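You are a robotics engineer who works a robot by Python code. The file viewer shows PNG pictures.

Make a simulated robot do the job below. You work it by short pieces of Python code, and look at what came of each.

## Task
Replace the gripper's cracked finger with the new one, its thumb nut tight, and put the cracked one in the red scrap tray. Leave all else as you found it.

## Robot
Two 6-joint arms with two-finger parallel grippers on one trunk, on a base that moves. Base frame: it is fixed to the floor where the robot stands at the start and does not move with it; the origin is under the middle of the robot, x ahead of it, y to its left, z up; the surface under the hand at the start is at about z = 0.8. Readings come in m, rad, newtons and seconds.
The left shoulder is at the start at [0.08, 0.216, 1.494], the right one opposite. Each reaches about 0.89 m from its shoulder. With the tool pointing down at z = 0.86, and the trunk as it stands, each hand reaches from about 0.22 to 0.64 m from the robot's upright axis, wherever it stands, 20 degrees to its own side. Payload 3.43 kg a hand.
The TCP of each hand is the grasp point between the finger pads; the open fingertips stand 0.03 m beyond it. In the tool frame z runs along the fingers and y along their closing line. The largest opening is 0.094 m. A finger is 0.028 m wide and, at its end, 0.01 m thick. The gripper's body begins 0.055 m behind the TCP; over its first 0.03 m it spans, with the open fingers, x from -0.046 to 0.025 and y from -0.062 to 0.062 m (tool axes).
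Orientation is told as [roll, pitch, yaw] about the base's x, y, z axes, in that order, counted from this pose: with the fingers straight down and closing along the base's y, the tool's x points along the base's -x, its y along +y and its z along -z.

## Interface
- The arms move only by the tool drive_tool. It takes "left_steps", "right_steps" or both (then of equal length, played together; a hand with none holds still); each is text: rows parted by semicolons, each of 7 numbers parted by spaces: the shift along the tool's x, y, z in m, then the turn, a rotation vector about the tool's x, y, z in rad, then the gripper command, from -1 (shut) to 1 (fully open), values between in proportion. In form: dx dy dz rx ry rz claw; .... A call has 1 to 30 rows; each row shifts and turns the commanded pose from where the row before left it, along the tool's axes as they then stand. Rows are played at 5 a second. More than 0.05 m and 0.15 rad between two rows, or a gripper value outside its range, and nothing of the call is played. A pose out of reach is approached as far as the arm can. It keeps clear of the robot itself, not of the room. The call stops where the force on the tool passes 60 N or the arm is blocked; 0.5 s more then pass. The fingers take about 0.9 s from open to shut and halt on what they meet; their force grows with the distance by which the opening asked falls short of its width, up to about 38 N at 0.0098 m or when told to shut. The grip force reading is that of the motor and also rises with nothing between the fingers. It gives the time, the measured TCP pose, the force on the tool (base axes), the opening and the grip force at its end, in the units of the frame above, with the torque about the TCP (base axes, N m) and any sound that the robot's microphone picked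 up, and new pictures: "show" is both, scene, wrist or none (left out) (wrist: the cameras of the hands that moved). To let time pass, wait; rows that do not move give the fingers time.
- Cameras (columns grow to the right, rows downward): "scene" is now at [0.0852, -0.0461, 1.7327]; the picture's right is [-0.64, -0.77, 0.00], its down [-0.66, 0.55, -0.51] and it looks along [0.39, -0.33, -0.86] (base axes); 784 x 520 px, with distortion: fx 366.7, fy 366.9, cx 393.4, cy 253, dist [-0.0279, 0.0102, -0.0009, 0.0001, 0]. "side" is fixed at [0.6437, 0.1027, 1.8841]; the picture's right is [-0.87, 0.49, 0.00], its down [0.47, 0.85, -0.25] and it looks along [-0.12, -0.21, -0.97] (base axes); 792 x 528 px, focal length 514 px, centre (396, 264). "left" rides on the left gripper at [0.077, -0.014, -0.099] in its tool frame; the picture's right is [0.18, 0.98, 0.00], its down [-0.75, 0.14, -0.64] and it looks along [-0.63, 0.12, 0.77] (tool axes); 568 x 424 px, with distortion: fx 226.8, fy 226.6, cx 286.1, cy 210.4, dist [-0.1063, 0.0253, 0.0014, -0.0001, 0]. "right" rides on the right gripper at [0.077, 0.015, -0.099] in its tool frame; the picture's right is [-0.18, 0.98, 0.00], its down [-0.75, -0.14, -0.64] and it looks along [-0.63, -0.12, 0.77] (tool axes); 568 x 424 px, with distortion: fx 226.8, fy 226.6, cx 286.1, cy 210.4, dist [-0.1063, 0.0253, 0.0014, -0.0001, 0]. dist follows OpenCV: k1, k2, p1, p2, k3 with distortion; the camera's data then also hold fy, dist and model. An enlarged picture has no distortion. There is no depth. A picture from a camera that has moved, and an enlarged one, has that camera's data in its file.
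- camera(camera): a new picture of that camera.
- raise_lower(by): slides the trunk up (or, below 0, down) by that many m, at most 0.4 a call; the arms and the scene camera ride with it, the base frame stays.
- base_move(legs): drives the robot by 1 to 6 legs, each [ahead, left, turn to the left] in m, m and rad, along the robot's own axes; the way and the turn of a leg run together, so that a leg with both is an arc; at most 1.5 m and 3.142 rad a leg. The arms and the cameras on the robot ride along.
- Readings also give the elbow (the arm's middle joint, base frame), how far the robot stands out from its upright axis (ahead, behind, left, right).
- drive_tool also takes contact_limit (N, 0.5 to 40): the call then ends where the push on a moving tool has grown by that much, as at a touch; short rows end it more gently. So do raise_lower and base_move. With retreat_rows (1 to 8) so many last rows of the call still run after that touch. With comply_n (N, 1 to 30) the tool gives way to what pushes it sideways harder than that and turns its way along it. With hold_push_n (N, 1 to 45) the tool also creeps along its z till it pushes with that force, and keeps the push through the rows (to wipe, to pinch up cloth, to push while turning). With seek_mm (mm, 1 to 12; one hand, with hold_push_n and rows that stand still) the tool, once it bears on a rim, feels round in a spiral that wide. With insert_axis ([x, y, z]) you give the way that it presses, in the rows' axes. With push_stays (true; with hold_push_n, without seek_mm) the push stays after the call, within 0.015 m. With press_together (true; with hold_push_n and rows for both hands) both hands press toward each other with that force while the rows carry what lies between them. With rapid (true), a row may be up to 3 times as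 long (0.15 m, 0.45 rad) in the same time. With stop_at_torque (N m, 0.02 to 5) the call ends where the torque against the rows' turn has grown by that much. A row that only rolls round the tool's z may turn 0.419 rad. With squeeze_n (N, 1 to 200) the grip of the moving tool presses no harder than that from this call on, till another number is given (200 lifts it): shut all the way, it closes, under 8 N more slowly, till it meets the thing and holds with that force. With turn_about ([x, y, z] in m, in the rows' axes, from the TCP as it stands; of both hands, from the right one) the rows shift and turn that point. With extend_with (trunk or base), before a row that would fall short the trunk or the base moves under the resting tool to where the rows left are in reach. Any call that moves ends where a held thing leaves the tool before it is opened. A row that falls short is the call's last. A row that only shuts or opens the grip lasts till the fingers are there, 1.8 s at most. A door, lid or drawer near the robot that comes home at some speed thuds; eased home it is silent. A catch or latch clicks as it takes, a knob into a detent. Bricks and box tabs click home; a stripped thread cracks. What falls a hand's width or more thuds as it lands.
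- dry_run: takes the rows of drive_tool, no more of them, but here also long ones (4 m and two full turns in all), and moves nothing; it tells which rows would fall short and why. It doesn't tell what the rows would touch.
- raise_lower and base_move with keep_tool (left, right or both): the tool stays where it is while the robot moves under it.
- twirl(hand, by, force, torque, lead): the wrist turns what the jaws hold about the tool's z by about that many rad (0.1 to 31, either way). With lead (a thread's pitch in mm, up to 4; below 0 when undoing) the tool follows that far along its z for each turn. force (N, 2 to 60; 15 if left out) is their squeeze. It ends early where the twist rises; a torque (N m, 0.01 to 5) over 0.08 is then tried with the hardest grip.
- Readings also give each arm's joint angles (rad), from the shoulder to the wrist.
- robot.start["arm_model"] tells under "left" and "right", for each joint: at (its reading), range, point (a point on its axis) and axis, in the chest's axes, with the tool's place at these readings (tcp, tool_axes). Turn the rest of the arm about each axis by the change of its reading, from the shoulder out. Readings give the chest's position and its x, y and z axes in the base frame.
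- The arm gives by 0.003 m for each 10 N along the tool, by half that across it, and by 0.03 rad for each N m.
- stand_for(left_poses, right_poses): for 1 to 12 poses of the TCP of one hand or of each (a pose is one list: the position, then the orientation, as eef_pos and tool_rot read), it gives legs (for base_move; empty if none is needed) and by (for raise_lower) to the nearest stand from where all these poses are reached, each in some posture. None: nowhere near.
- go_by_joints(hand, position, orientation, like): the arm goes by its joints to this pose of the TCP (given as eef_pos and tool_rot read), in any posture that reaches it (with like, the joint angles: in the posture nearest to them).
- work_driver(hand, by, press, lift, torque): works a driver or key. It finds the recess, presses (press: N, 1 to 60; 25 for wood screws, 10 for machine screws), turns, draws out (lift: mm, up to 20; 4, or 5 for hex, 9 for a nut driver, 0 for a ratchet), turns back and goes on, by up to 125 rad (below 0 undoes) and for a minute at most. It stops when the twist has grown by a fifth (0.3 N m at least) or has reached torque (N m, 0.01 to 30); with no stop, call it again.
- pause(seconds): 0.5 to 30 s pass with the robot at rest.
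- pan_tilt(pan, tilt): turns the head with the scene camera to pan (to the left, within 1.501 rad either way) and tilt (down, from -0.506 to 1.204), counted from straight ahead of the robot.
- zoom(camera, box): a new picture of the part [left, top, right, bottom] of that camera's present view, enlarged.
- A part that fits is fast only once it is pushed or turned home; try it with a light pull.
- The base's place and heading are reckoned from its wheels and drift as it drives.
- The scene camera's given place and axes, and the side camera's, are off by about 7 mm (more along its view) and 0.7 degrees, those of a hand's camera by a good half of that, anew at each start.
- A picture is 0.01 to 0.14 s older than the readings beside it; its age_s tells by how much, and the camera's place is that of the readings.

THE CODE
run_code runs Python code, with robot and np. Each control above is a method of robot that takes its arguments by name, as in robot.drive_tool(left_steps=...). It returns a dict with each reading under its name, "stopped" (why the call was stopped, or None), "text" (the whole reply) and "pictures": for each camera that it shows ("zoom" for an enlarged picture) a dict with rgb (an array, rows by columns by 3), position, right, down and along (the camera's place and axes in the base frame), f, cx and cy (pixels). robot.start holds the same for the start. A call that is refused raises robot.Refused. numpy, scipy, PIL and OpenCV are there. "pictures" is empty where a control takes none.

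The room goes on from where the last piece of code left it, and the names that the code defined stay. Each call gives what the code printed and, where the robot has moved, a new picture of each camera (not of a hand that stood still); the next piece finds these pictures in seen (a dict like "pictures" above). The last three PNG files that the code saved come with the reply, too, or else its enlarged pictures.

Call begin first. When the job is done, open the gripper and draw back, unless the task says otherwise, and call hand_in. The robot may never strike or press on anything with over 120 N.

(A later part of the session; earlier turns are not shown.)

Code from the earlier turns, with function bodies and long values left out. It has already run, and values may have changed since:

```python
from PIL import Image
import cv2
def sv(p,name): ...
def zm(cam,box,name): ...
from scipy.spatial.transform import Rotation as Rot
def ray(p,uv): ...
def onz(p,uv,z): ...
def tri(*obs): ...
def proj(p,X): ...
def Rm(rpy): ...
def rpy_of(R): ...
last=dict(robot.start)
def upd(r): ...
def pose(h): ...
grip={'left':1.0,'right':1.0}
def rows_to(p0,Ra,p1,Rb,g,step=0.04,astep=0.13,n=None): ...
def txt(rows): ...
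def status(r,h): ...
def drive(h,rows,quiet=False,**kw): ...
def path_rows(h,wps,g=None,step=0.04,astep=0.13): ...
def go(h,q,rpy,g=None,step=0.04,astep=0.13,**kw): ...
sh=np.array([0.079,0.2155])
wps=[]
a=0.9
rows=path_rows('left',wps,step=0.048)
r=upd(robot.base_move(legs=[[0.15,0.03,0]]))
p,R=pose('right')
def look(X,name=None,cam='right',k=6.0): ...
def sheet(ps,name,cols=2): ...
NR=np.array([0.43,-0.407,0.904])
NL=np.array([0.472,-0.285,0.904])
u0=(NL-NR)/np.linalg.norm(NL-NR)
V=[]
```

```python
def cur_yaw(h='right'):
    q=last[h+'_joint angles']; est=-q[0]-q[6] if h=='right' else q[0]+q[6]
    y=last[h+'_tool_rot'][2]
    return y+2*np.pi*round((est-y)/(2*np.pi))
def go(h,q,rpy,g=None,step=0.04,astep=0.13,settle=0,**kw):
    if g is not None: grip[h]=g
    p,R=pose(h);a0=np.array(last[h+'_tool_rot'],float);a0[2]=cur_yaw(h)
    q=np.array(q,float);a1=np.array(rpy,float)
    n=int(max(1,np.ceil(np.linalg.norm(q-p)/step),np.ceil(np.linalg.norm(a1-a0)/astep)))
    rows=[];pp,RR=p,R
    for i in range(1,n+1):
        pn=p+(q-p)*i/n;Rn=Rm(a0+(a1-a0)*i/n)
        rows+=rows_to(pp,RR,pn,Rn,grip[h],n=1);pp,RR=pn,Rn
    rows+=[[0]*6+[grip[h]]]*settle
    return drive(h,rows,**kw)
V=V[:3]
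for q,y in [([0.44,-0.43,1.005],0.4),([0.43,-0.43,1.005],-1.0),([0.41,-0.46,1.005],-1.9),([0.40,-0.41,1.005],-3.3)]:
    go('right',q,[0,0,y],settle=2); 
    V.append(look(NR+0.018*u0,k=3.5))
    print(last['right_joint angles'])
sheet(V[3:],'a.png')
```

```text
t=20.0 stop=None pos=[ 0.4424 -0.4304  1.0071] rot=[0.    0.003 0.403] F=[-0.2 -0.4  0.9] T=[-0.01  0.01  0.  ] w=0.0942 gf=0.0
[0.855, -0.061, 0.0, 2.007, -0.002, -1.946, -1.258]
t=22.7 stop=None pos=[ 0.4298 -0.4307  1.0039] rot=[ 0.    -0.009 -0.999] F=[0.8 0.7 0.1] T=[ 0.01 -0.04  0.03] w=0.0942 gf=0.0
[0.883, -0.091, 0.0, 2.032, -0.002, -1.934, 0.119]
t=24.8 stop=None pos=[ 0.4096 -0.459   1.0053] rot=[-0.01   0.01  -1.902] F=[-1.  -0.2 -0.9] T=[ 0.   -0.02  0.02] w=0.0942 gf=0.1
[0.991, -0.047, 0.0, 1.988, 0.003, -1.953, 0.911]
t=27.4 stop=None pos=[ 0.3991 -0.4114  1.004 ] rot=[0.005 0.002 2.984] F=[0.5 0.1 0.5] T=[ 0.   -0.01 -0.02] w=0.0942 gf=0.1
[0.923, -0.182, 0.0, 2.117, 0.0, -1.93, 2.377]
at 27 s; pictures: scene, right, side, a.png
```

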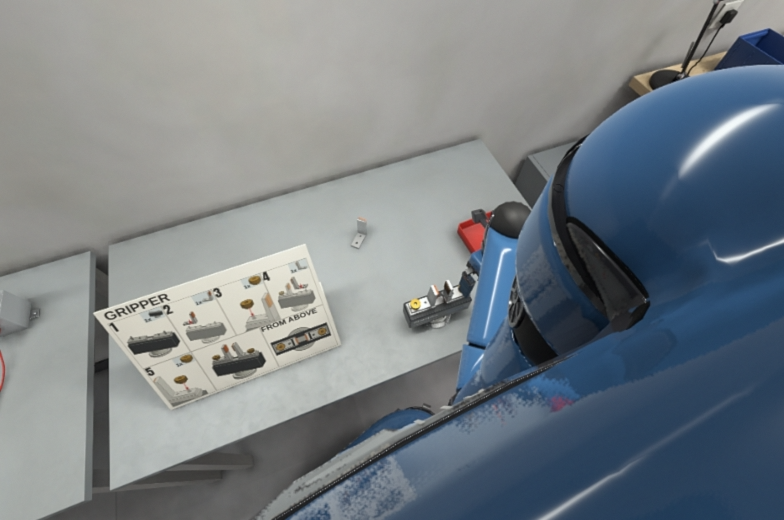

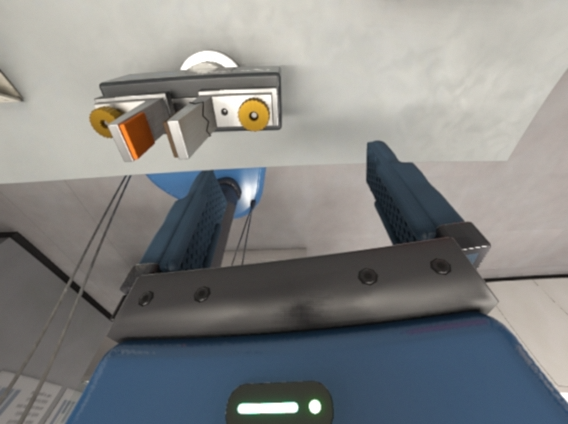

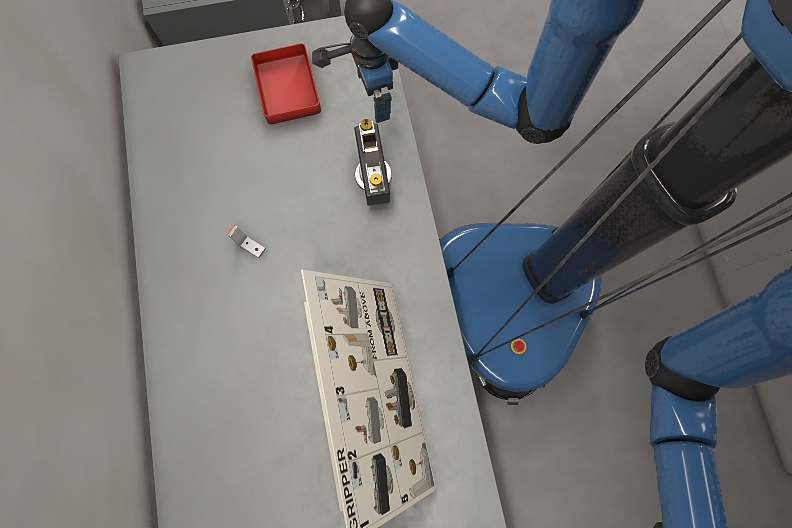

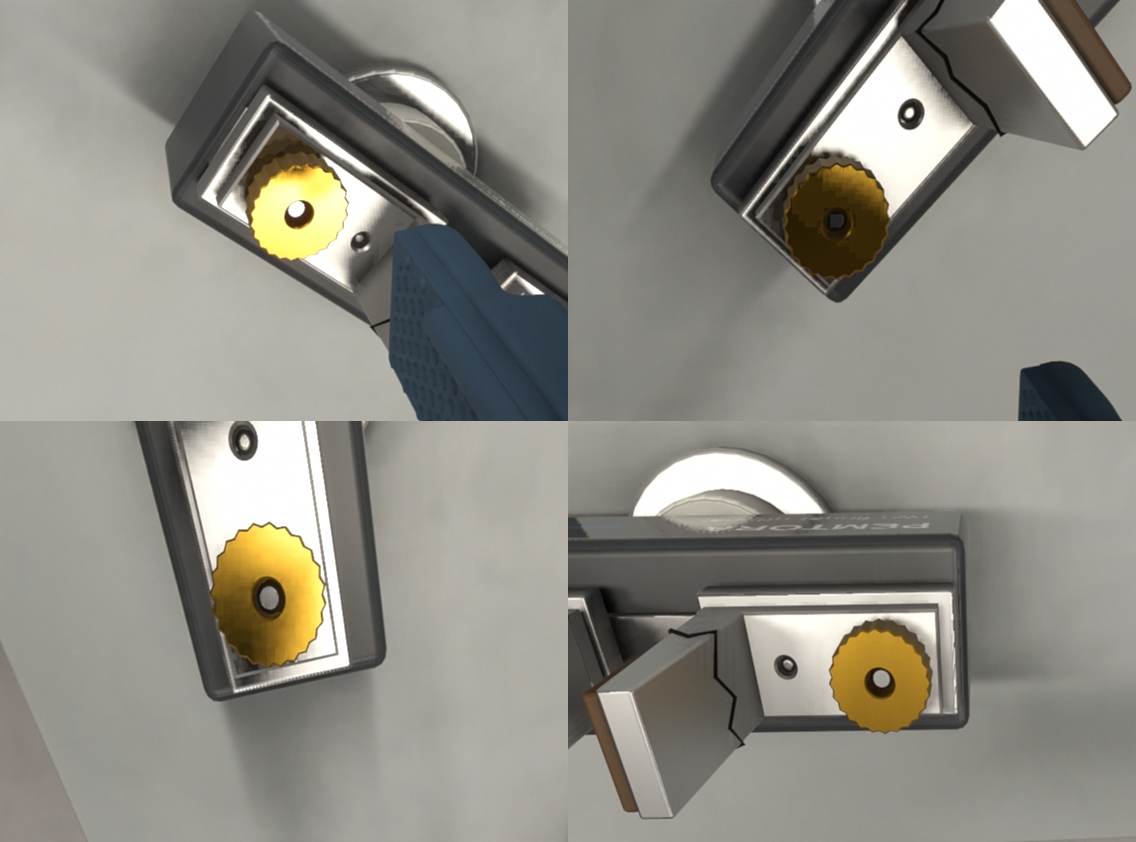

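```python
from scipy.optimize import least_squares
def blob(p,uv,r=12):
    g=p['rgb'].astype(float).min(2);u,v=int(uv[0]),int(uv[1])
    w=g[v-r:v+r+1,u-r:u+r+1];yy,xx=np.mgrid[-r:r+1,-r:r+1]
    m=(xx**2+yy**2<=r*r);c=w[r-3:r+4,r-3:r+4].mean();lo=np.percentile(w[m],10)
    b=((w>(c+lo)/2)&m).astype(np.uint8);n,lab=cv2.connectedComponents(b);b=lab==lab[r,r]
    return (u+xx[b].mean(),v+yy[b].mean())
stud=[(266,202),(320,208),(323,240),(297,209),(268,220),(269,176),(313,258)]
studr=[blob(p,s) for p,s in zip(V,stud)];print(np.array(studr))
obs={'stud':list(zip(V,studr)),
 'nut':list(zip(V,[(265,204),(320,212),(323,245),(299,213),(269,222),(269,176),(312,261)])),
 'pin':list(zip(V,[(373,168),(332,287),(256,283),(361,241),(342,113),(243,20),(218,245)])),
 'A':[(V[0],(466,118)),(V[4],(421,22)),(V[6],(103,396))],
 'B':[(V[0],(475,279)),(V[4],(515,148)),(V[6],(62,271))],
 'Af':[(V[0],(501,110)),(V[6],(72,396))],
 'Bf':[(V[0],(508,275)),(V[4],(549,113)),(V[6],(30,271))]}
def corr(p,c):
    q=dict(p);R=p['R'];dR=R@Rot.from_rotvec(c[3:6]).as_matrix()@R.T
    q['position']=np.array(p['position'])+R@c[:3]
    for k in('right','down','along'): q[k]=dR@np.array(p[k])
    return q
def BA(obs):
    names=list(obs)
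    X0=np.concatenate([np.zeros(6)]+[tri(*obs[n])[0] for n in names])
    def res(x):
        o=[x[:3]/0.003,x[3:6]/0.005]
        for i,n in enumerate(names):
            for p,uv in obs[n]: o.append((proj(corr(p,x[:6]),x[6+3*i:9+3*i])-uv)/(p['f']*0.002))
        return np.concatenate(o)
    s=least_squares(res,X0,x_scale=0.001)
    C=np.linalg.inv(s.jac.T@s.jac);sd=np.sqrt(np.diag(C))
    print('cam',s.x[:6],'sd',sd[:6],'rms',np.sqrt(np.mean(s.fun[6:]**2)))
    P={n:s.x[6+3*i:9+3*i] for i,n in enumerate(names)}
    for i,n in enumerate(names): print(n,P[n],sd[6+3*i:9+3*i],tri(*[(corr(p,s.x[:6]),uv) for p,uv in obs[n]])[1])
    return s.x[:6],P
for n in obs: print(n,tri(*obs[n]))
cc,P=BA(obs)
for p in V: print(p['R'].T@(p['position']-p['tcp']),p['R'].T@p['along'],p['f'])
```

```text
[[266.3875 201.4083]
 [319.5805 207.4927]
 [322.6304 239.6848]
 [295.2747 206.978 ]
 [268.2099 220.232 ]
 [268.9308 176.3372]
 [313.0462 257.2185]]
stud (array([ 0.4281, -0.3906,  0.9112]), [0.0001, 0.0033, 0.0036, 0.0026, 0.0042, 0.0029, 0.0026])
nut (array([ 0.4281, -0.3905,  0.9146]), [0.0003, 0.0033, 0.0036, 0.0029, 0.004, 0.0032, 0.0028])
pin (array([ 0.4368, -0.3647,  0.8995]), [0.0, 0.0031, 0.0035, 0.0028, 0.0038, 0.0029, 0.0027])
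A (array([ 0.4304, -0.3467,  0.9613]), [0.0011, 0.0031, 0.0026])
B (array([ 0.4554, -0.3551,  0.961 ]), [0.0008, 0.0029, 0.0024])
Af (array([ 0.4311, -0.3408,  0.9596]), [0.0007, 0.0007])
Bf (array([ 0.4577, -0.349 ,  0.961 ]), [0.0004, 0.0029, 0.0026])
cam [-0.0051 -0.0035  0.0065 -0.0054  0.0134  0.0161] sd [0.0005 0.0005 0.0028 0.0026 0.003  0.0023] rms 1.566130112643412
stud [ 0.4286 -0.3922  0.9133] [0.0001 0.0001 0.0029] [0.0007, 0.001, 0.0005, 0.0011, 0.001, 0.0004, 0.0004]
nut [ 0.4287 -0.3921  0.9167] [0.0001 0.0001 0.0028] [0.0009, 0.001, 0.0005, 0.0009, 0.0011, 0.0005, 0.0003]
pin [ 0.4375 -0.3674  0.9011] [0.0002 0.0002 0.0029] [0.0007, 0.0009, 0.0004, 0.0011, 0.001, 0.0004, 0.0004]
A [ 0.4306 -0.3509  0.9636] [0.0002 0.0002 0.0029] [0.0001, 0.0004, 0.0002]
B [ 0.4537 -0.3592  0.9639] [0.0002 0.0002 0.0029] [0.0003, 0.0004, 0.0001]
Af [ 0.4325 -0.3457  0.9639] [0.0002 0.0003 0.0029] [0.0002, 0.0002]
Bf [ 0.4559 -0.3536  0.9638] [0.0002 0.0003 0.0029] [0.0006, 0.0007, 0.0003]
[ 0.0777  0.0139 -0.1007] [-0.6315 -0.1196  0.766 ] 694.8
[ 0.0773  0.0156 -0.0987] [-0.6316 -0.1183  0.7662] 729.5
[ 0.0766  0.0147 -0.1016] [-0.6309 -0.1186  0.7667] 743.4
[ 0.0787  0.014  -0.0991] [-0.6318 -0.1179  0.7661] 729.5
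[ 0.0793  0.0149 -0.0998] [-0.6282 -0.119   0.7689] 699.4
[ 0.076   0.0134 -0.0994] [-0.6313 -0.115   0.767 ] 669.6
[ 0.0769  0.0135 -0.0988] [-0.6307 -0.117   0.7671] 702.7
at 27 s; pictures: none, as the robot has not moved
```

```python
for i in range(4):
    r=upd(robot.pause(seconds=0.5)); p=look(P['nut'],k=3.5)
    print(r['time'],p['tcp'],r['right_tool_rot'],p['position'],p['R'].T@(p['position']-p['tcp']),p['R'].T@p['along'],r['chest position'])
    uv=proj(corr(p,cc),P['stud']);print('   ',uv,blob(p,uv+0.5))
```

```text
27.9 [ 0.3991 -0.4115  1.0039] [0.005, 0.002, 2.986] [ 0.4729 -0.4362  1.1029] [ 0.0769  0.0135 -0.0988] [-0.6308 -0.1173  0.767 ] [0.149, 0.0297, 1.4921]
    [300.6577 217.6635] (np.float64(298.746887966805), np.float64(217.0))
28.4 [ 0.3991 -0.4115  1.0039] [0.001, 0.004, 2.987] [ 0.4729 -0.4363  1.1029] [ 0.0771  0.0132 -0.0987] [-0.6322 -0.1147  0.7663] [0.1491, 0.0296, 1.4921]
    [300.5837 217.6672] (np.float64(298.8451882845188), np.float64(217.1673640167364))
28.9 [ 0.3991 -0.4115  1.0039] [0.001, 0.004, 2.987] [ 0.4729 -0.4363  1.1029] [ 0.0771  0.0132 -0.0987] [-0.6322 -0.1147  0.7662] [0.1491, 0.0296, 1.4921]
    [300.5731 217.635 ] (np.float64(298.798353909465), np.float64(217.12345679012347))
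29.4 [ 0.3991 -0.4115  1.0039] [0.001, 0.004, 2.987] [ 0.4729 -0.4363  1.1029] [ 0.0771  0.0132 -0.0987] [-0.6323 -0.1146  0.7662] [0.1491, 0.0296, 1.4921]
    [300.5755 217.6426] (np.float64(298.8223140495868), np.float64(217.02892561983472))
at 29 s; pictures: scene, side, 065_zoom.png, 068_zoom.png, 071_zoom.png
```

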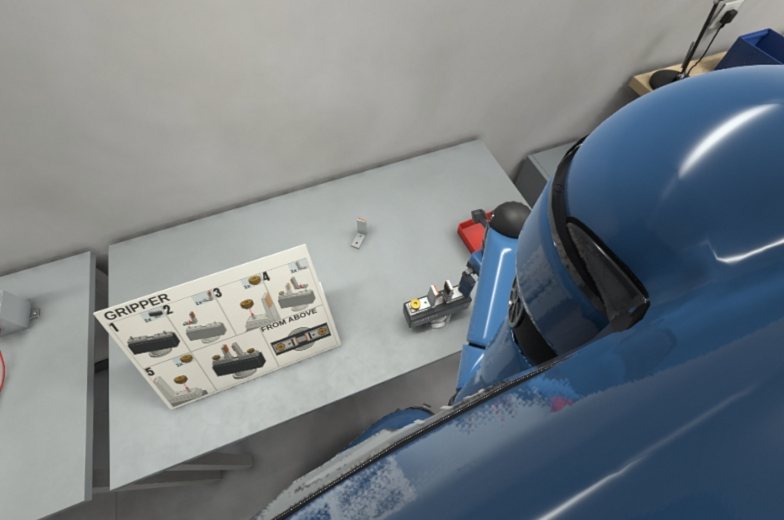

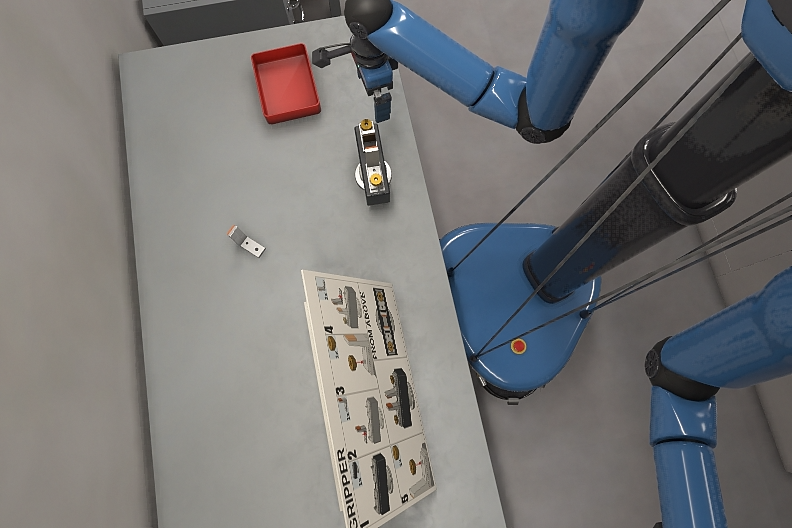

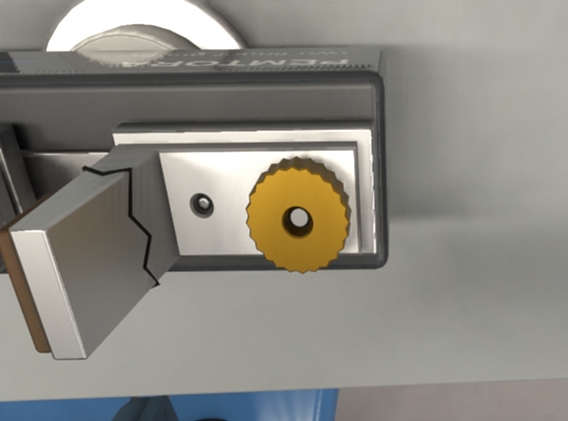

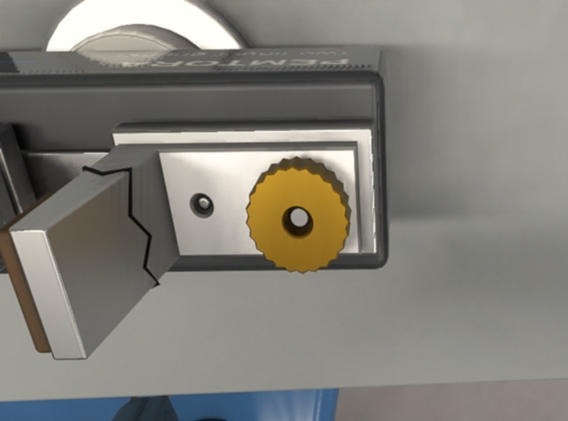

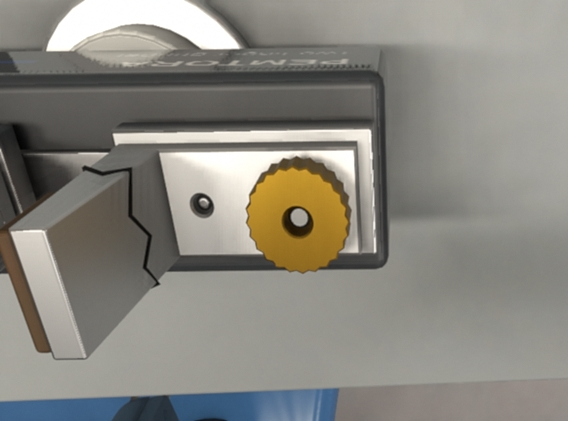

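```python
def toolcam(p,c=None):
    # camera in tool frame, nominal + correction
    if c is None: c=cc
    al=np.array([-0.6312,-0.1180,0.7666]);al/=np.linalg.norm(al)
    rt=np.mean([v['R'].T@v['right'] for v in V],0);rt-=al*(rt@al);rt/=np.linalg.norm(rt);dn=np.cross(al,rt)
    dR=Rot.from_rotvec(c[3:6]).as_matrix()
    q={k:v for k,v in p.items()};q['position']=np.array([0.0775,0.0143,-0.0996])+c[:3]
    q['along'],q['right'],q['down']=dR@al,dR@rt,dR@dn
    return q
def onplane(p,uv,ax,val):
    o,d=ray(p,uv);return o+d*(val-o[ax])/d[ax]
fa=zm('right',[350,125,510,265],'a.png');fb=zm('right',[105,155,265,295],'b.png')
p=corr(V[6],cc)
for uv in [(263,261),(363,261),(312,208),(316,312)]: print(np.linalg.norm(onz(p,uv,P['nut'][2])-P['nut']))
fs=zm('scene',[440,235,500,315],'c.png')
```

```text
0.01218134755533931
0.012240086948423658
0.0120879090866238
0.012247950841794933
at 29 s; pictures: a.png, b.png, c.png
```

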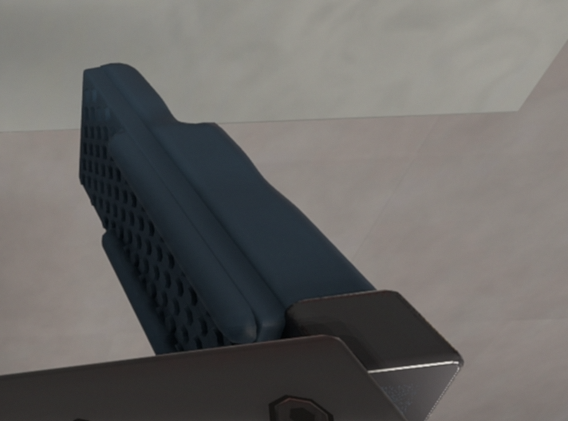

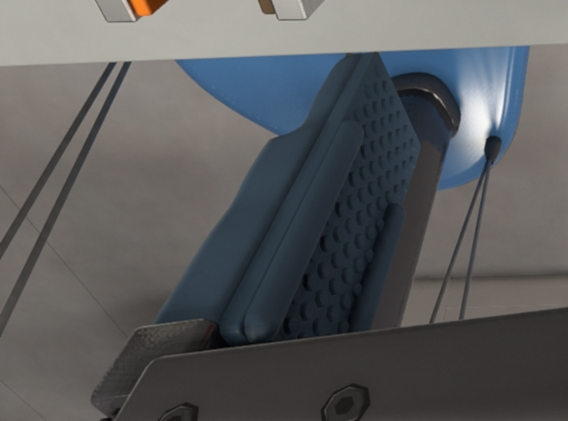

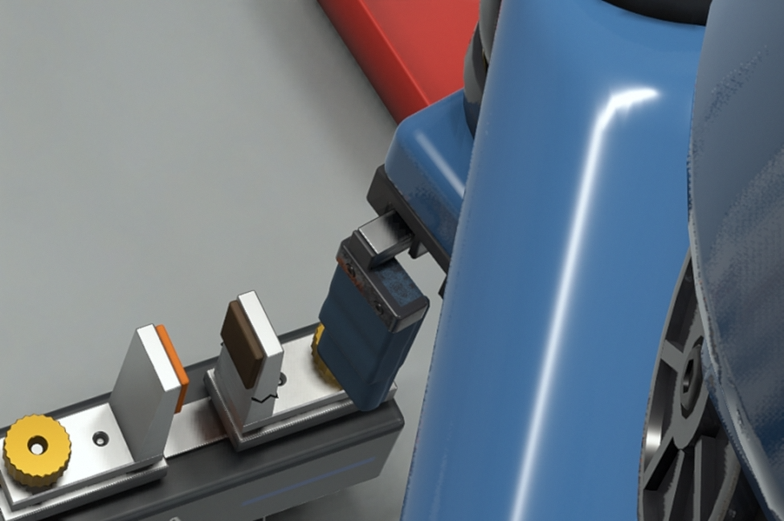

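```python
ta,tb=toolcam(fa),toolcam(fb)
print('cam',ta['position'])
print('tip inner corners on y=+-0.047')
for uv in [(84,70),(80,178),(113,137),(103,235),(240,340)]: print(onplane(ta,uv,1,0.0471))
for uv in [(378,52),(421,147),(358,122),(398,205),(255,340)]: print(onplane(tb,uv,1,-0.0471))
print('outer profile x=0.012')
for uv in [(128,66),(150,85),(178,122),(215,124),(243,152),(270,187),(310,220),(375,289),(397,292),(463,360)]: print(onplane(ta,uv,0,0.012))
for uv in [(350,56),(325,85),(303,128),(272,139),(245,180),(205,240),(155,325),(135,328)]: print(onplane(tb,uv,0,0.012))
```

```text
cam [ 0.0724  0.0108 -0.0931]
tip inner corners on y=+-0.047
[0.0134 0.0471 0.0312]
[-0.0139  0.0471  0.032 ]
[0.0082 0.0471 0.0116]
[-0.0173  0.0471  0.014 ]
[ 0.0062  0.0471 -0.0389]
[ 0.0148 -0.0471  0.0305]
[-0.0115 -0.0471  0.03  ]
[ 0.0111 -0.0471  0.009 ]
[-0.0102 -0.0471  0.0076]
[ 0.0108 -0.0471 -0.0416]
outer profile x=0.012
[0.012  0.0564 0.0322]
[0.012  0.0573 0.0222]
[0.012  0.0565 0.0066]
[0.012  0.0616 0.0038]
[ 0.012   0.0616 -0.0059]
[ 0.012   0.0607 -0.0161]
[ 0.012   0.0617 -0.0247]
[ 0.012   0.0614 -0.0387]
[ 0.012   0.0632 -0.0397]
[ 0.012   0.063  -0.0502]
[ 0.012  -0.0571  0.0373]
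[ 0.012  -0.0592  0.0253]
[ 0.012  -0.0583  0.0089]
[ 0.012  -0.0641  0.0069]
[ 0.012  -0.0643 -0.0055]
[ 0.012  -0.0646 -0.0205]
[ 0.012  -0.0638 -0.0374]
[ 0.012  -0.0669 -0.0375]
at 29 s; pictures: none, as the robot has not moved
```

```python
def gw(w): return float(np.clip(2*w/0.094-1,-1,1))
def rel(h,d=(0,0,0),dyaw=0,g=None,n=None,settle=0,step=0.04,astep=0.13,drot=(0,0,0),**kw):
    # base-frame relative move
    if g is not None: grip[h]=g
    p,R=pose(h);d=np.array(d,float);rv=np.array(drot,float)+[0,0,dyaw]
    if n is None: n=int(max(1,np.ceil(np.linalg.norm(d)/step),np.ceil(np.linalg.norm(rv)/astep)))
    rows=[]
    for i in range(n):
        rows.append(list(R.T@d/n)+list(R.T@rv/n)+[grip[h]]);R=Rot.from_rotvec(rv/n).as_matrix()@R
    rows+=[[0]*6+[grip[h]]]*settle
    return drive(h,rows,**kw)
def roll(h,dyaw,settle=2,**kw):
    n=int(np.ceil(abs(dyaw)/0.25))
    return drive(h,[[0,0,0,0,0,-dyaw/n,grip[h]]]*n+[[0]*6+[grip[h]]]*settle,**kw)
def lookt(Xt,name=None,k=6.0):
    full=robot.camera(camera='right')['pictures']['right']
    H,W=full['rgb'].shape[:2]
    u,v=proj(toolcam(full),Xt);w,h=W/k/2,H/k/2
    p=dict(robot.zoom(camera='right',box=[float(u-w),float(v-h),float(u+w),float(v+h)])['pictures']['zoom'])
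    p['tcp'],p['R']=pose('right')
    if name: sv(p,name)
    return p
N=P['nut'].copy()
go('right',[N[0],N[1],1.005],[0,0,-3.487],g=gw(0.024),settle=4)
go('right',[N[0],N[1],0.962],[0,0,-3.487],step=0.015,settle=3,contact_limit=5)
W=[]
for i in range(4):
    if i: roll('right',np.pi/2,settle=3)
    upd(robot.pause(seconds=0.5))
    W.append(lookt([0,0,0.04],k=4.5))
sheet(W,'a.png')
```

```text
t=30.7 stop=None pos=[ 0.4288 -0.3902  1.0052] rot=[0.007 0.001 2.799] F=[-0.3  1.   0.2] T=[ 0.01 -0.01  0.01] w=0.0242 gf=0.1
t=33.6 stop=None pos=[ 0.43   -0.3925  0.9618] rot=[-0.001  0.004  2.799] F=[ 0.2 -1.1 -0.3] T=[-0.01 -0.03 -0.01] w=0.0242 gf=0.1
t=36.2 stop=None pos=[ 0.4304 -0.3925  0.9614] rot=[ 0.002  0.    -1.921] F=[-0.2  0.1  0. ] T=[0.01 0.01 0.04] w=0.0242 gf=0.1
t=38.8 stop=None pos=[ 0.4309 -0.3921  0.9619] rot=[ 0.002  0.    -0.346] F=[ 0.6 -0.7 -0.3] T=[0.02 0.01 0.  ] w=0.0242 gf=0.0
t=41.4 stop=None pos=[ 0.4291 -0.3911  0.9629] rot=[-0.003  0.001  1.221] F=[0.5 0.4 0.8] T=[ 0.    0.   -0.03] w=0.0242 gf=0.1
at 42 s; pictures: scene, right, side, a.png
```

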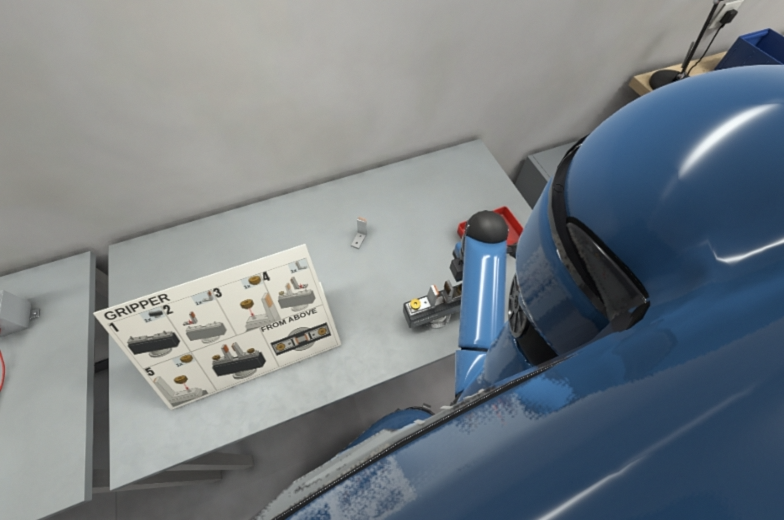

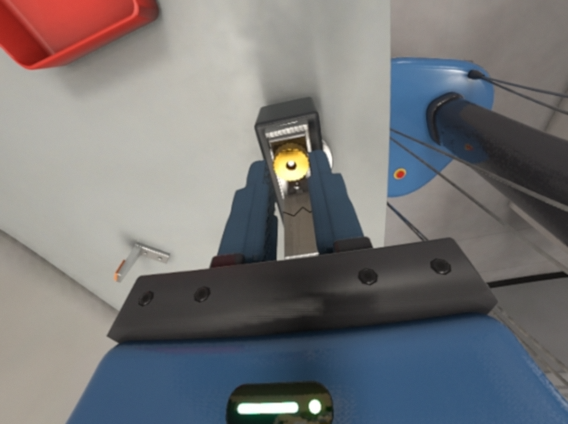

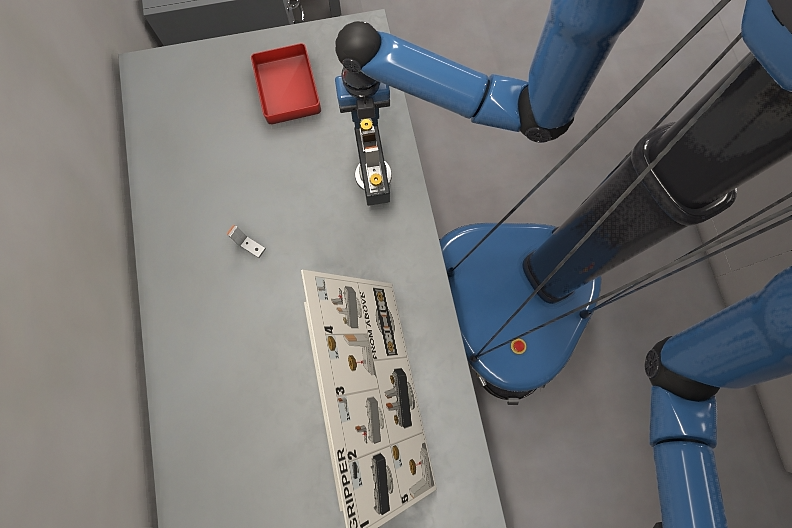

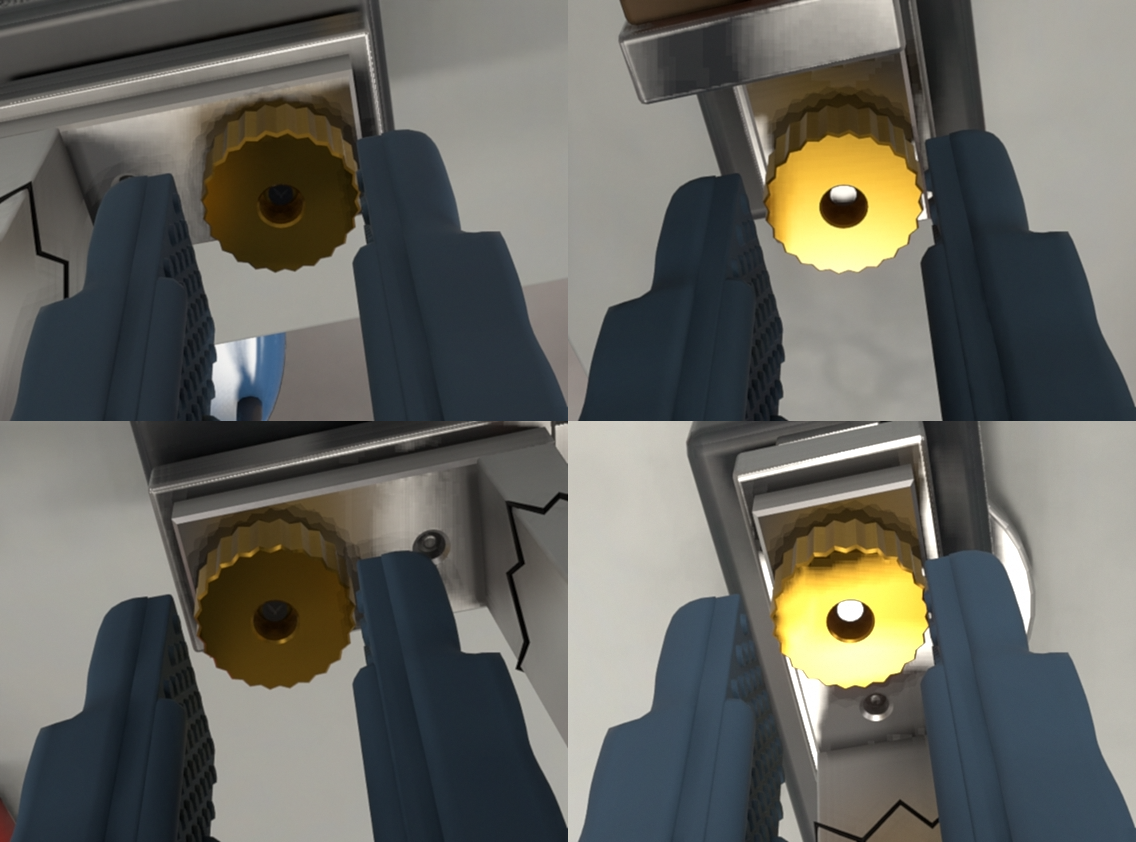

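```python
uvs=[(281,206),(275.5,206),(275.5,201),(282,200)]
zt=0.962-N[2]
T=np.array([onplane(toolcam(p),uv,2,zt) for p,uv in zip(W,uvs)]);print(T,T.mean(0))
offs=np.array([p['R']@np.r_[(t-T.mean(0))[:2],0] for p,t in zip(W,T)]);print(offs,offs.mean(0))
print('mean tcp',np.mean([p['tcp'] for p in W],0))
t=toolcam(W[3])
print('tip corners',onplane(t,(357,137),0,0.0137),onplane(t,(172,175),0,0.0137),onplane(t,(357,137),2,0.03),onplane(t,(172,175),2,0.03))
print('nut edge',onplane(t,(206,200),2,zt),onplane(t,(360,196),2,zt))
print('nut side', onplane(t,(272,131),0,0.0121),onplane(t,(272,100),0,0.0121))
for p in W: print(p['f'],p['cx'],p['cy'])
```

```text
[[-0.0012 -0.0005  0.0453]
 [-0.0011 -0.0013  0.0453]
 [-0.0002 -0.0011  0.0453]
 [-0.0003 -0.0001  0.0453]] [-0.0007 -0.0007  0.0453]
[[-0.0006 -0.0001 -0.    ]
 [-0.0006 -0.0002 -0.    ]
 [-0.0006 -0.0002 -0.    ]
 [-0.0008 -0.0002 -0.    ]] [-0.0006 -0.0002 -0.    ]
mean tcp [ 0.4301 -0.3921  0.9619]
tip corners [0.0137 0.0126 0.0326] [ 0.0137 -0.0132  0.0317] [0.0149 0.0126 0.03  ] [ 0.0145 -0.0129  0.03  ]
nut edge [ 0.0021 -0.0117  0.0453] [-0.002   0.0119  0.0453]
nut side [0.0121 0.0007 0.0434] [0.0121 0.0008 0.0547]
986.3 260.2 395.8
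986.3 260.2 395.8
986.3 260.2 395.8
986.3 260.2 395.8
at 42 s; pictures: none, as the robot has not moved
```

```python
rel('right',(-0.0006,-0.0002,0))
roll('right',-2.70-1.226,settle=2)
rel('right',(0,0,0),g=gw(0.033),settle=3)
rel('right',(0,0,-0.0245),step=0.005,settle=2,contact_limit=4)
p0=lookt([0,0,0.02],'a.png',k=4)
s0=zm('side',[335,105,415,210],'b.png')
print(proj(toolcam(p0),[-0.0005,-0.0006,0.0198]))
```

```text
t=42.4 stop=None pos=[ 0.4295 -0.3916  0.9623] rot=[-0.003  0.001  1.221] F=[0.4 0.  0.4] T=[-0.01  0.02  0.05] w=0.0242 gf=0.1
t=46.1 stop=None pos=[ 0.4295 -0.3916  0.9621] rot=[-0.005  0.    -2.702] F=[ 0.2 -0.4  0.4] T=[0.01 0.   0.01] w=0.0242 gf=0.1
t=47.3 stop=None pos=[ 0.4296 -0.3928  0.9626] rot=[-0.005  0.    -2.702] F=[0.4 0.2 0. ] T=[ 0.   -0.03  0.  ] w=0.0333 gf=0.1
t=48.9 stop=None pos=[ 0.4289 -0.3924  0.9374] rot=[-0.005  0.    -2.702] F=[-0.9  0.1  0.3] T=[0.01 0.03 0.  ] w=0.0333 gf=0.1
[279.5236 218.0226]
at 49 s; pictures: scene, right, side, a.png, b.png
```

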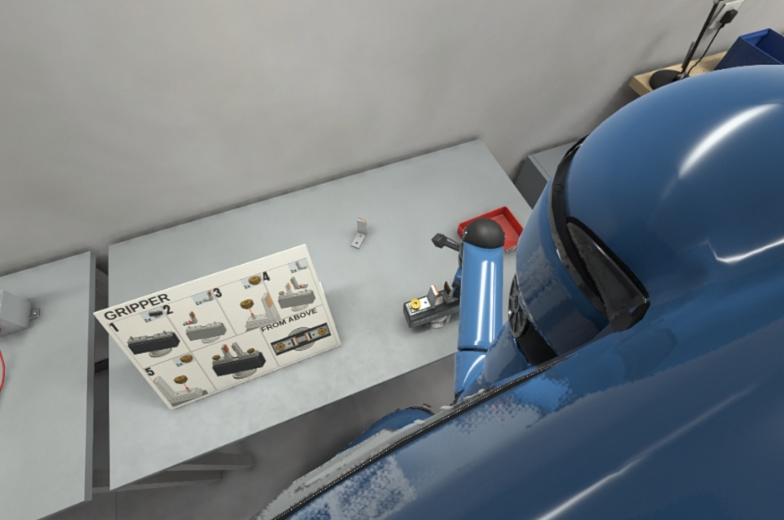

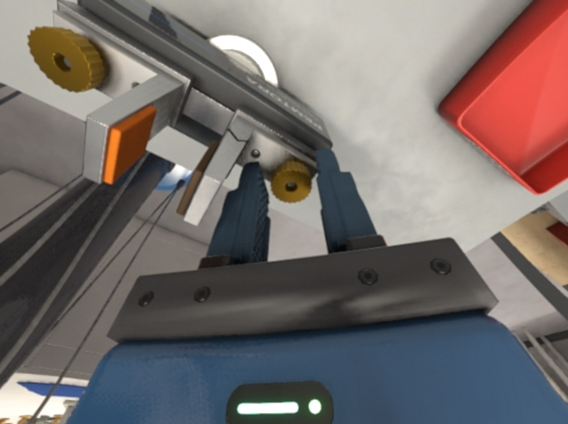

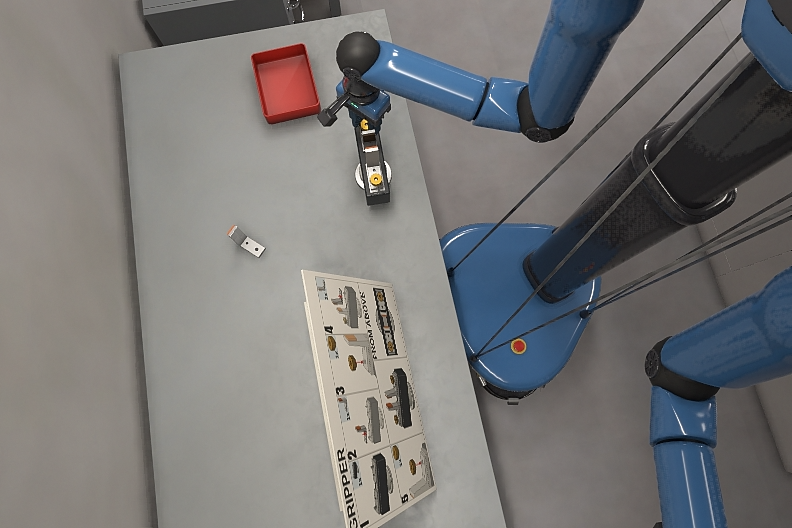

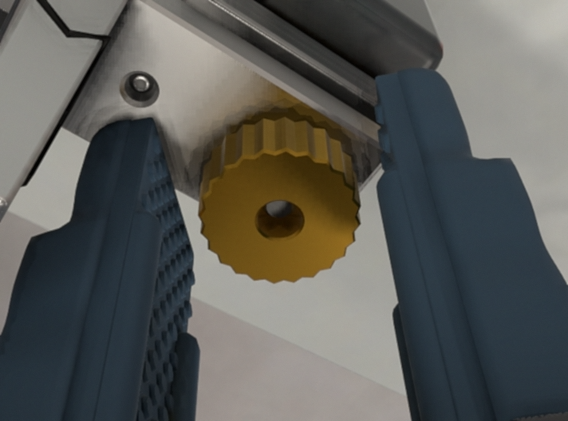

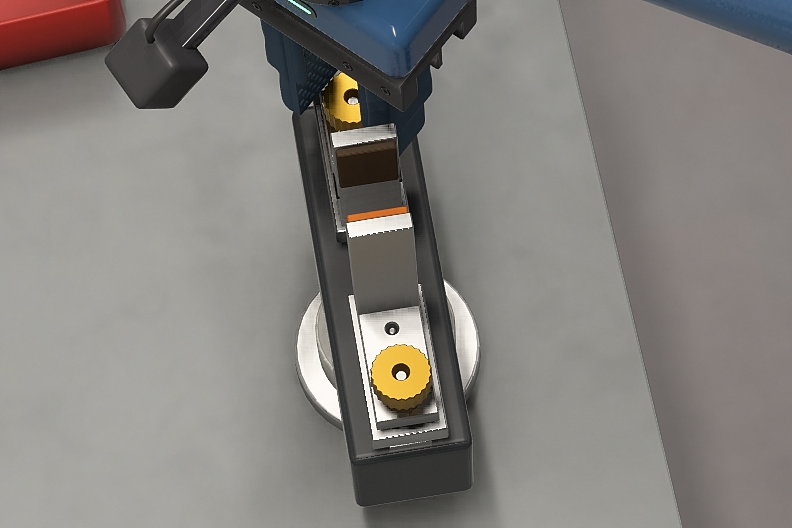

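```python
rel('right',g=-1,settle=3)
for i in range(8):
    r=drive('right',[[0,0,0,0,0,-0.02,-1],[0,0,0,0,0,0,-1],[0,0,0,0,0,0,-1]])
    if abs(r['right_ft_torque'][2])>0.9: break
p1=lookt([0,0,0.02],'a.png',k=4)
s1=zm('side',[335,105,415,210],'b.png')
```

```text
t=50.3 stop=None pos=[ 0.429  -0.3924  0.9372] rot=[-0.005  0.    -2.702] F=[0.2 0.1 0. ] T=[-0.01 -0.02  0.03] w=0.0232 gf=37.8
t=51.0 stop=None pos=[ 0.429  -0.3924  0.9372] rot=[-0.004  0.    -2.686] F=[-1.   0.1  0. ] T=[ 0.    0.   -0.08] w=0.0232 gf=38.2
t=51.7 stop=None pos=[ 0.429  -0.3924  0.9372] rot=[-0.006  0.    -2.658] F=[0.4 1.  0.7] T=[ 0.    0.01 -0.06] w=0.0232 gf=38.2
t=52.4 stop=None pos=[ 0.429  -0.3924  0.9372] rot=[-0.007  0.    -2.642] F=[0.8 3.8 1.4] T=[ 0.02 -0.01 -0.08] w=0.0232 gf=38.1
t=53.1 stop=None pos=[ 0.4289 -0.3924  0.9372] rot=[-0.005 -0.002 -2.626] F=[3.2 1.1 0.8] T=[ 0.01 -0.02 -0.09] w=0.0232 gf=38.4
t=53.8 stop=None pos=[ 0.4289 -0.3924  0.9372] rot=[-0.006  0.002 -2.602] F=[1.8 2.1 1. ] T=[-0.04 -0.08 -0.05] w=0.0232 gf=38.0
t=54.5 stop=None pos=[ 0.4289 -0.3924  0.9372] rot=[-0.005  0.003 -2.587] F=[ 2.5  3.1 -0.4] T=[-0.01  0.04 -0.06] w=0.0232 gf=37.8
t=55.2 stop=None pos=[ 0.4289 -0.3924  0.9372] rot=[-0.005  0.001 -2.559] F=[0.3 1.6 0.6] T=[-0.01 -0.03 -0.09] w=0.0232 gf=38.0
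t=55.9 stop=None pos=[ 0.4289 -0.3925  0.9372] rot=[-0.004  0.004 -2.543] F=[3.  2.1 0.3] T=[ 0.02  0.   -0.04] w=0.0232 gf=37.7
at 56 s; pictures: scene, right, side, a.png, b.png
```

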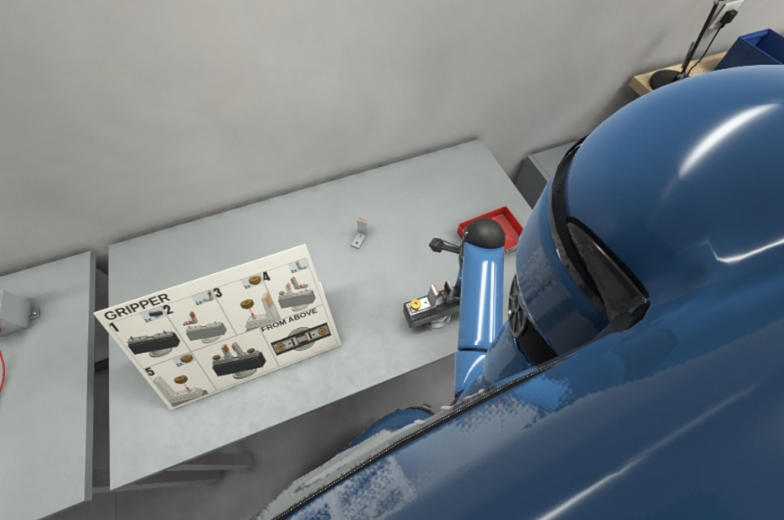

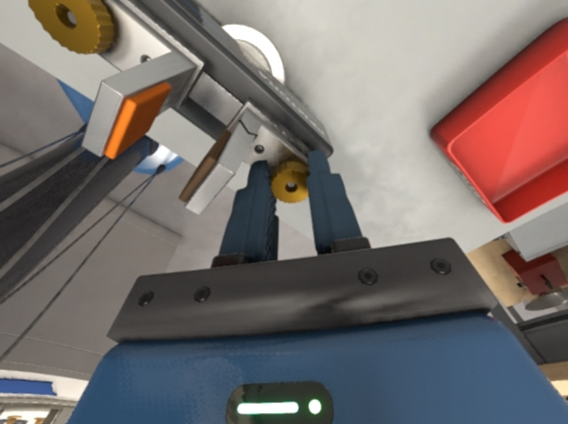

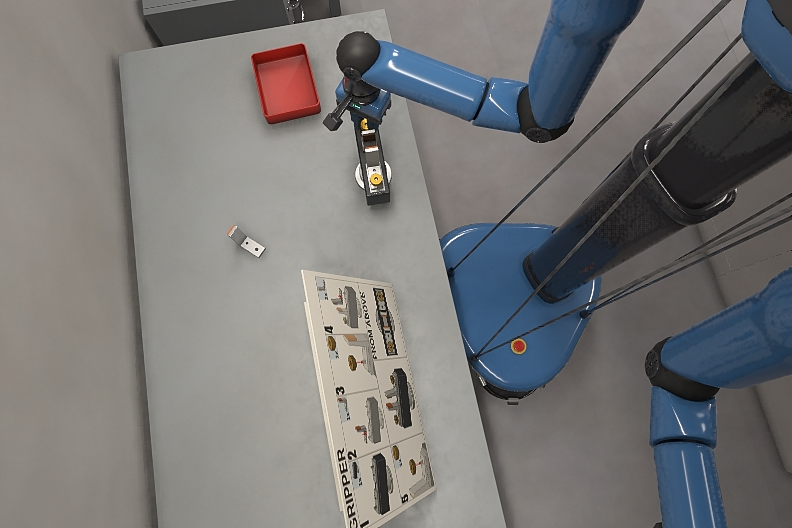

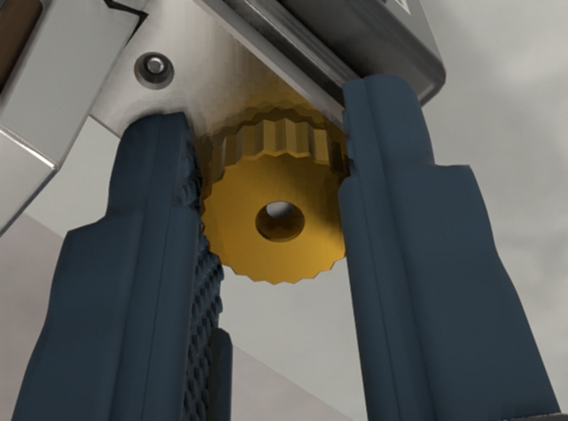

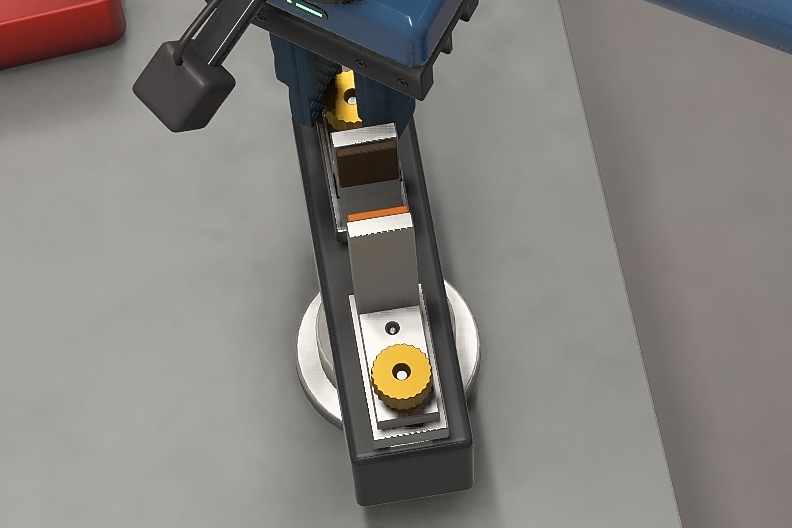

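```python
def shift(a,b,box):
    l,t,r_,bt=box
    A=cv2.cvtColor(a['rgb'],cv2.COLOR_RGB2GRAY).astype(np.float32)[t:bt,l:r_];B=cv2.cvtColor(b['rgb'],cv2.COLOR_RGB2GRAY).astype(np.float32)[t:bt,l:r_]
    M=np.eye(2,3,dtype=np.float32)
    try: _,M=cv2.findTransformECC(A,B,M,cv2.MOTION_TRANSLATION,(3,100,1e-6),None,5)
    except Exception as e: return None
    return M[:,2]
def unit(s): print('unit shift px',shift(s0,s,(340,340,490,515)),shift(s0,s,(340,195,425,260)),'edge',shift(s0,s,(0,0,90,80)))
unit(s1)
r=upd(robot.twirl(hand='right',by=-6.28,force=15,torque=0.3,lead=-1.0));print(r['text'])
p2=lookt([0,0,0.02],'a.png',k=4)
s2=zm('side',[335,105,415,210],'b.png');unit(s2)
```

```text
unit shift px [ 0.5512 -0.3517] [ 0.3017 -0.3417] edge [-0.5352  0.1401]
time: 79.3
left_eef_pos: [0.4497, 0.5265, 1.0005]
left_tool_rot: [0.001, 0.002, 0.832]
left_contact_force: [0.6, -0.1, 0.4]
left_mean force: [-0.17, -0.37, 0.22]
left_ft_torque: [-0.02, -0.04, 0.0]
left_width: 0.094
left_grasp_force: 0.1
left_joint angles: [0.902, 0.03, 0.0, 1.888, -0.002, -1.92, -0.073]
left_elbow: [0.2586, 0.2822, 1.1317]
right_eef_pos: [0.4299, -0.3919, 0.9395]
right_tool_rot: [0.005, 0.0, 0.6]
right_contact_force: [0.0, 0.2, -0.4]
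right_mean force: [-0.04, 0.06, 0.29]
right_ft_torque: [-0.04, -0.01, -0.04]
right_width: 0.0376
right_grasp_force: 0.1
right_joint angles: [0.803, -0.188, 0.0, 1.916, 0.002, -1.733, -1.401]
right_elbow: [0.2056, -0.1635, 1.1329]
trunk travel left (down, up): [-0.825, 0.015]
robot x, y, heading: [0.1461, 0.0261, 0.002]
stands out: [0.358, 0.369, 0.551, 0.477]
chest position: [0.1491, 0.0296, 1.4921]
chest axes: [[1.0, 0.0018, -0.0001], [-0.0018, 1.0, 0.0], [0.0001, 0.0, 1.0]]
head pan, tilt: [-0.696, 1.037]
fingers rolled: -6.283
strokes: 3
unit shift px [ 0.5375 -0.2567] [ 0.1762 -0.1866] edge [0.0059 0.0011]
at 79 s; pictures: scene, right, side, a.png, b.png
```

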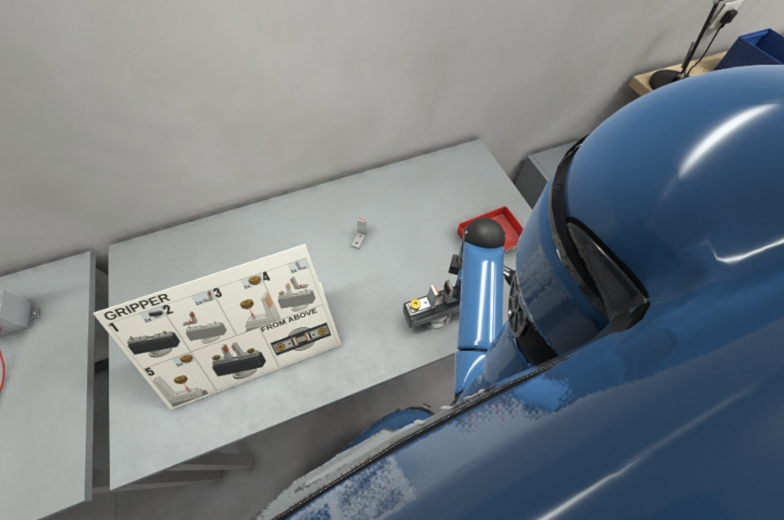

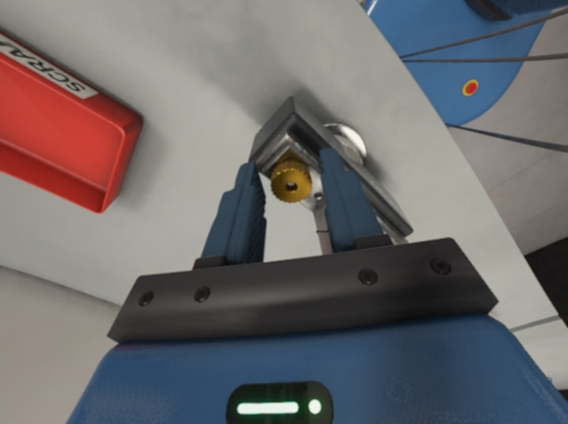

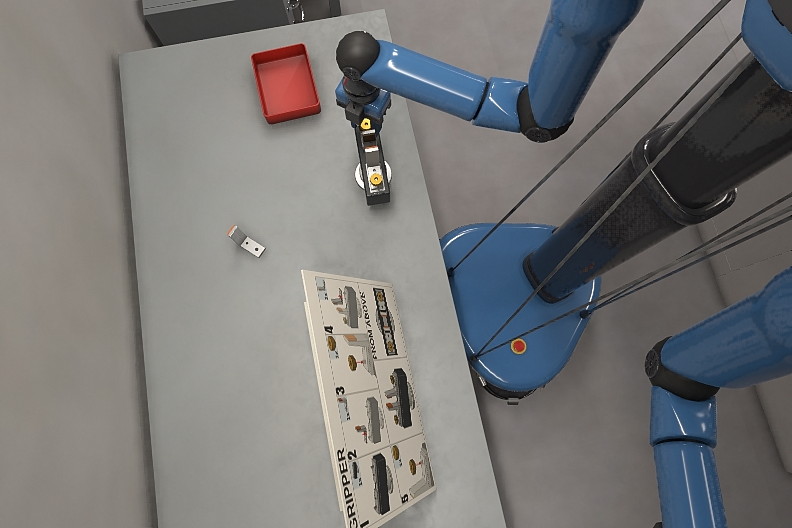

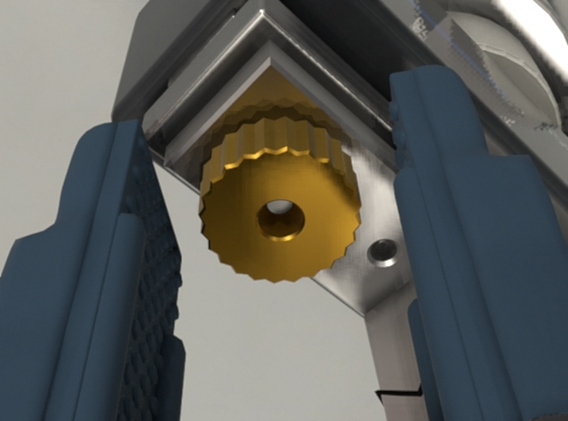

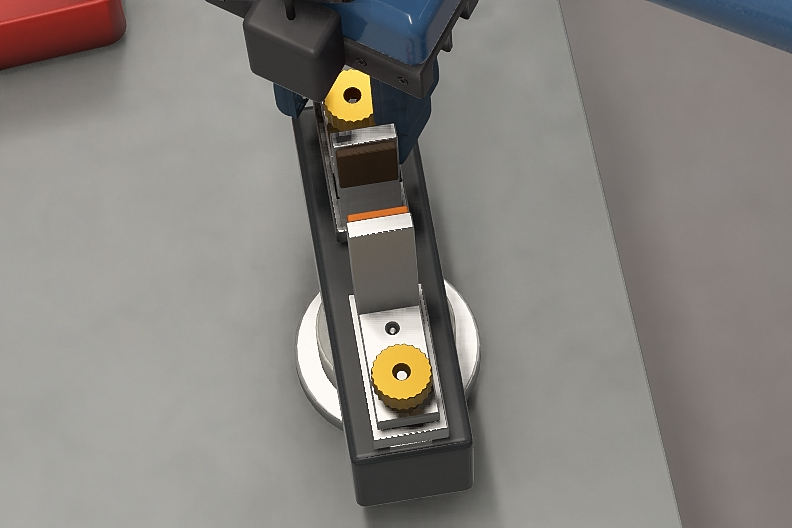

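```python
def tw(**kw):
    r=upd(robot.twirl(hand='right',**kw));status(r,'right')
    L=r['text'].split('\n');i=[k for k,l in enumerate(L) if l.startswith('head pan')][0];print(L[i+1:]);return r
r=tw(by=-18.85,force=15,torque=0.3,lead=-1.0)
p3=lookt([0,0,0.02],'a.png',k=4)
s3=zm('side',[335,105,415,210],'b.png');unit(s3)
```

```text
t=149.1 stop=None pos=[ 0.4307 -0.3913  0.942 ] rot=[ 0.014 -0.005  1.828] F=[0.3 0.8 0.6] T=[0.   0.01 0.01] w=0.0376 gf=0.0
['fingers rolled: -16.93', 'strokes: 6']
unit shift px [ 1.1833 -0.1432] [-0.0688  0.2169] edge [ 0.0673 -0.0169]
at 149 s; pictures: scene, right, side, a.png, b.png
```

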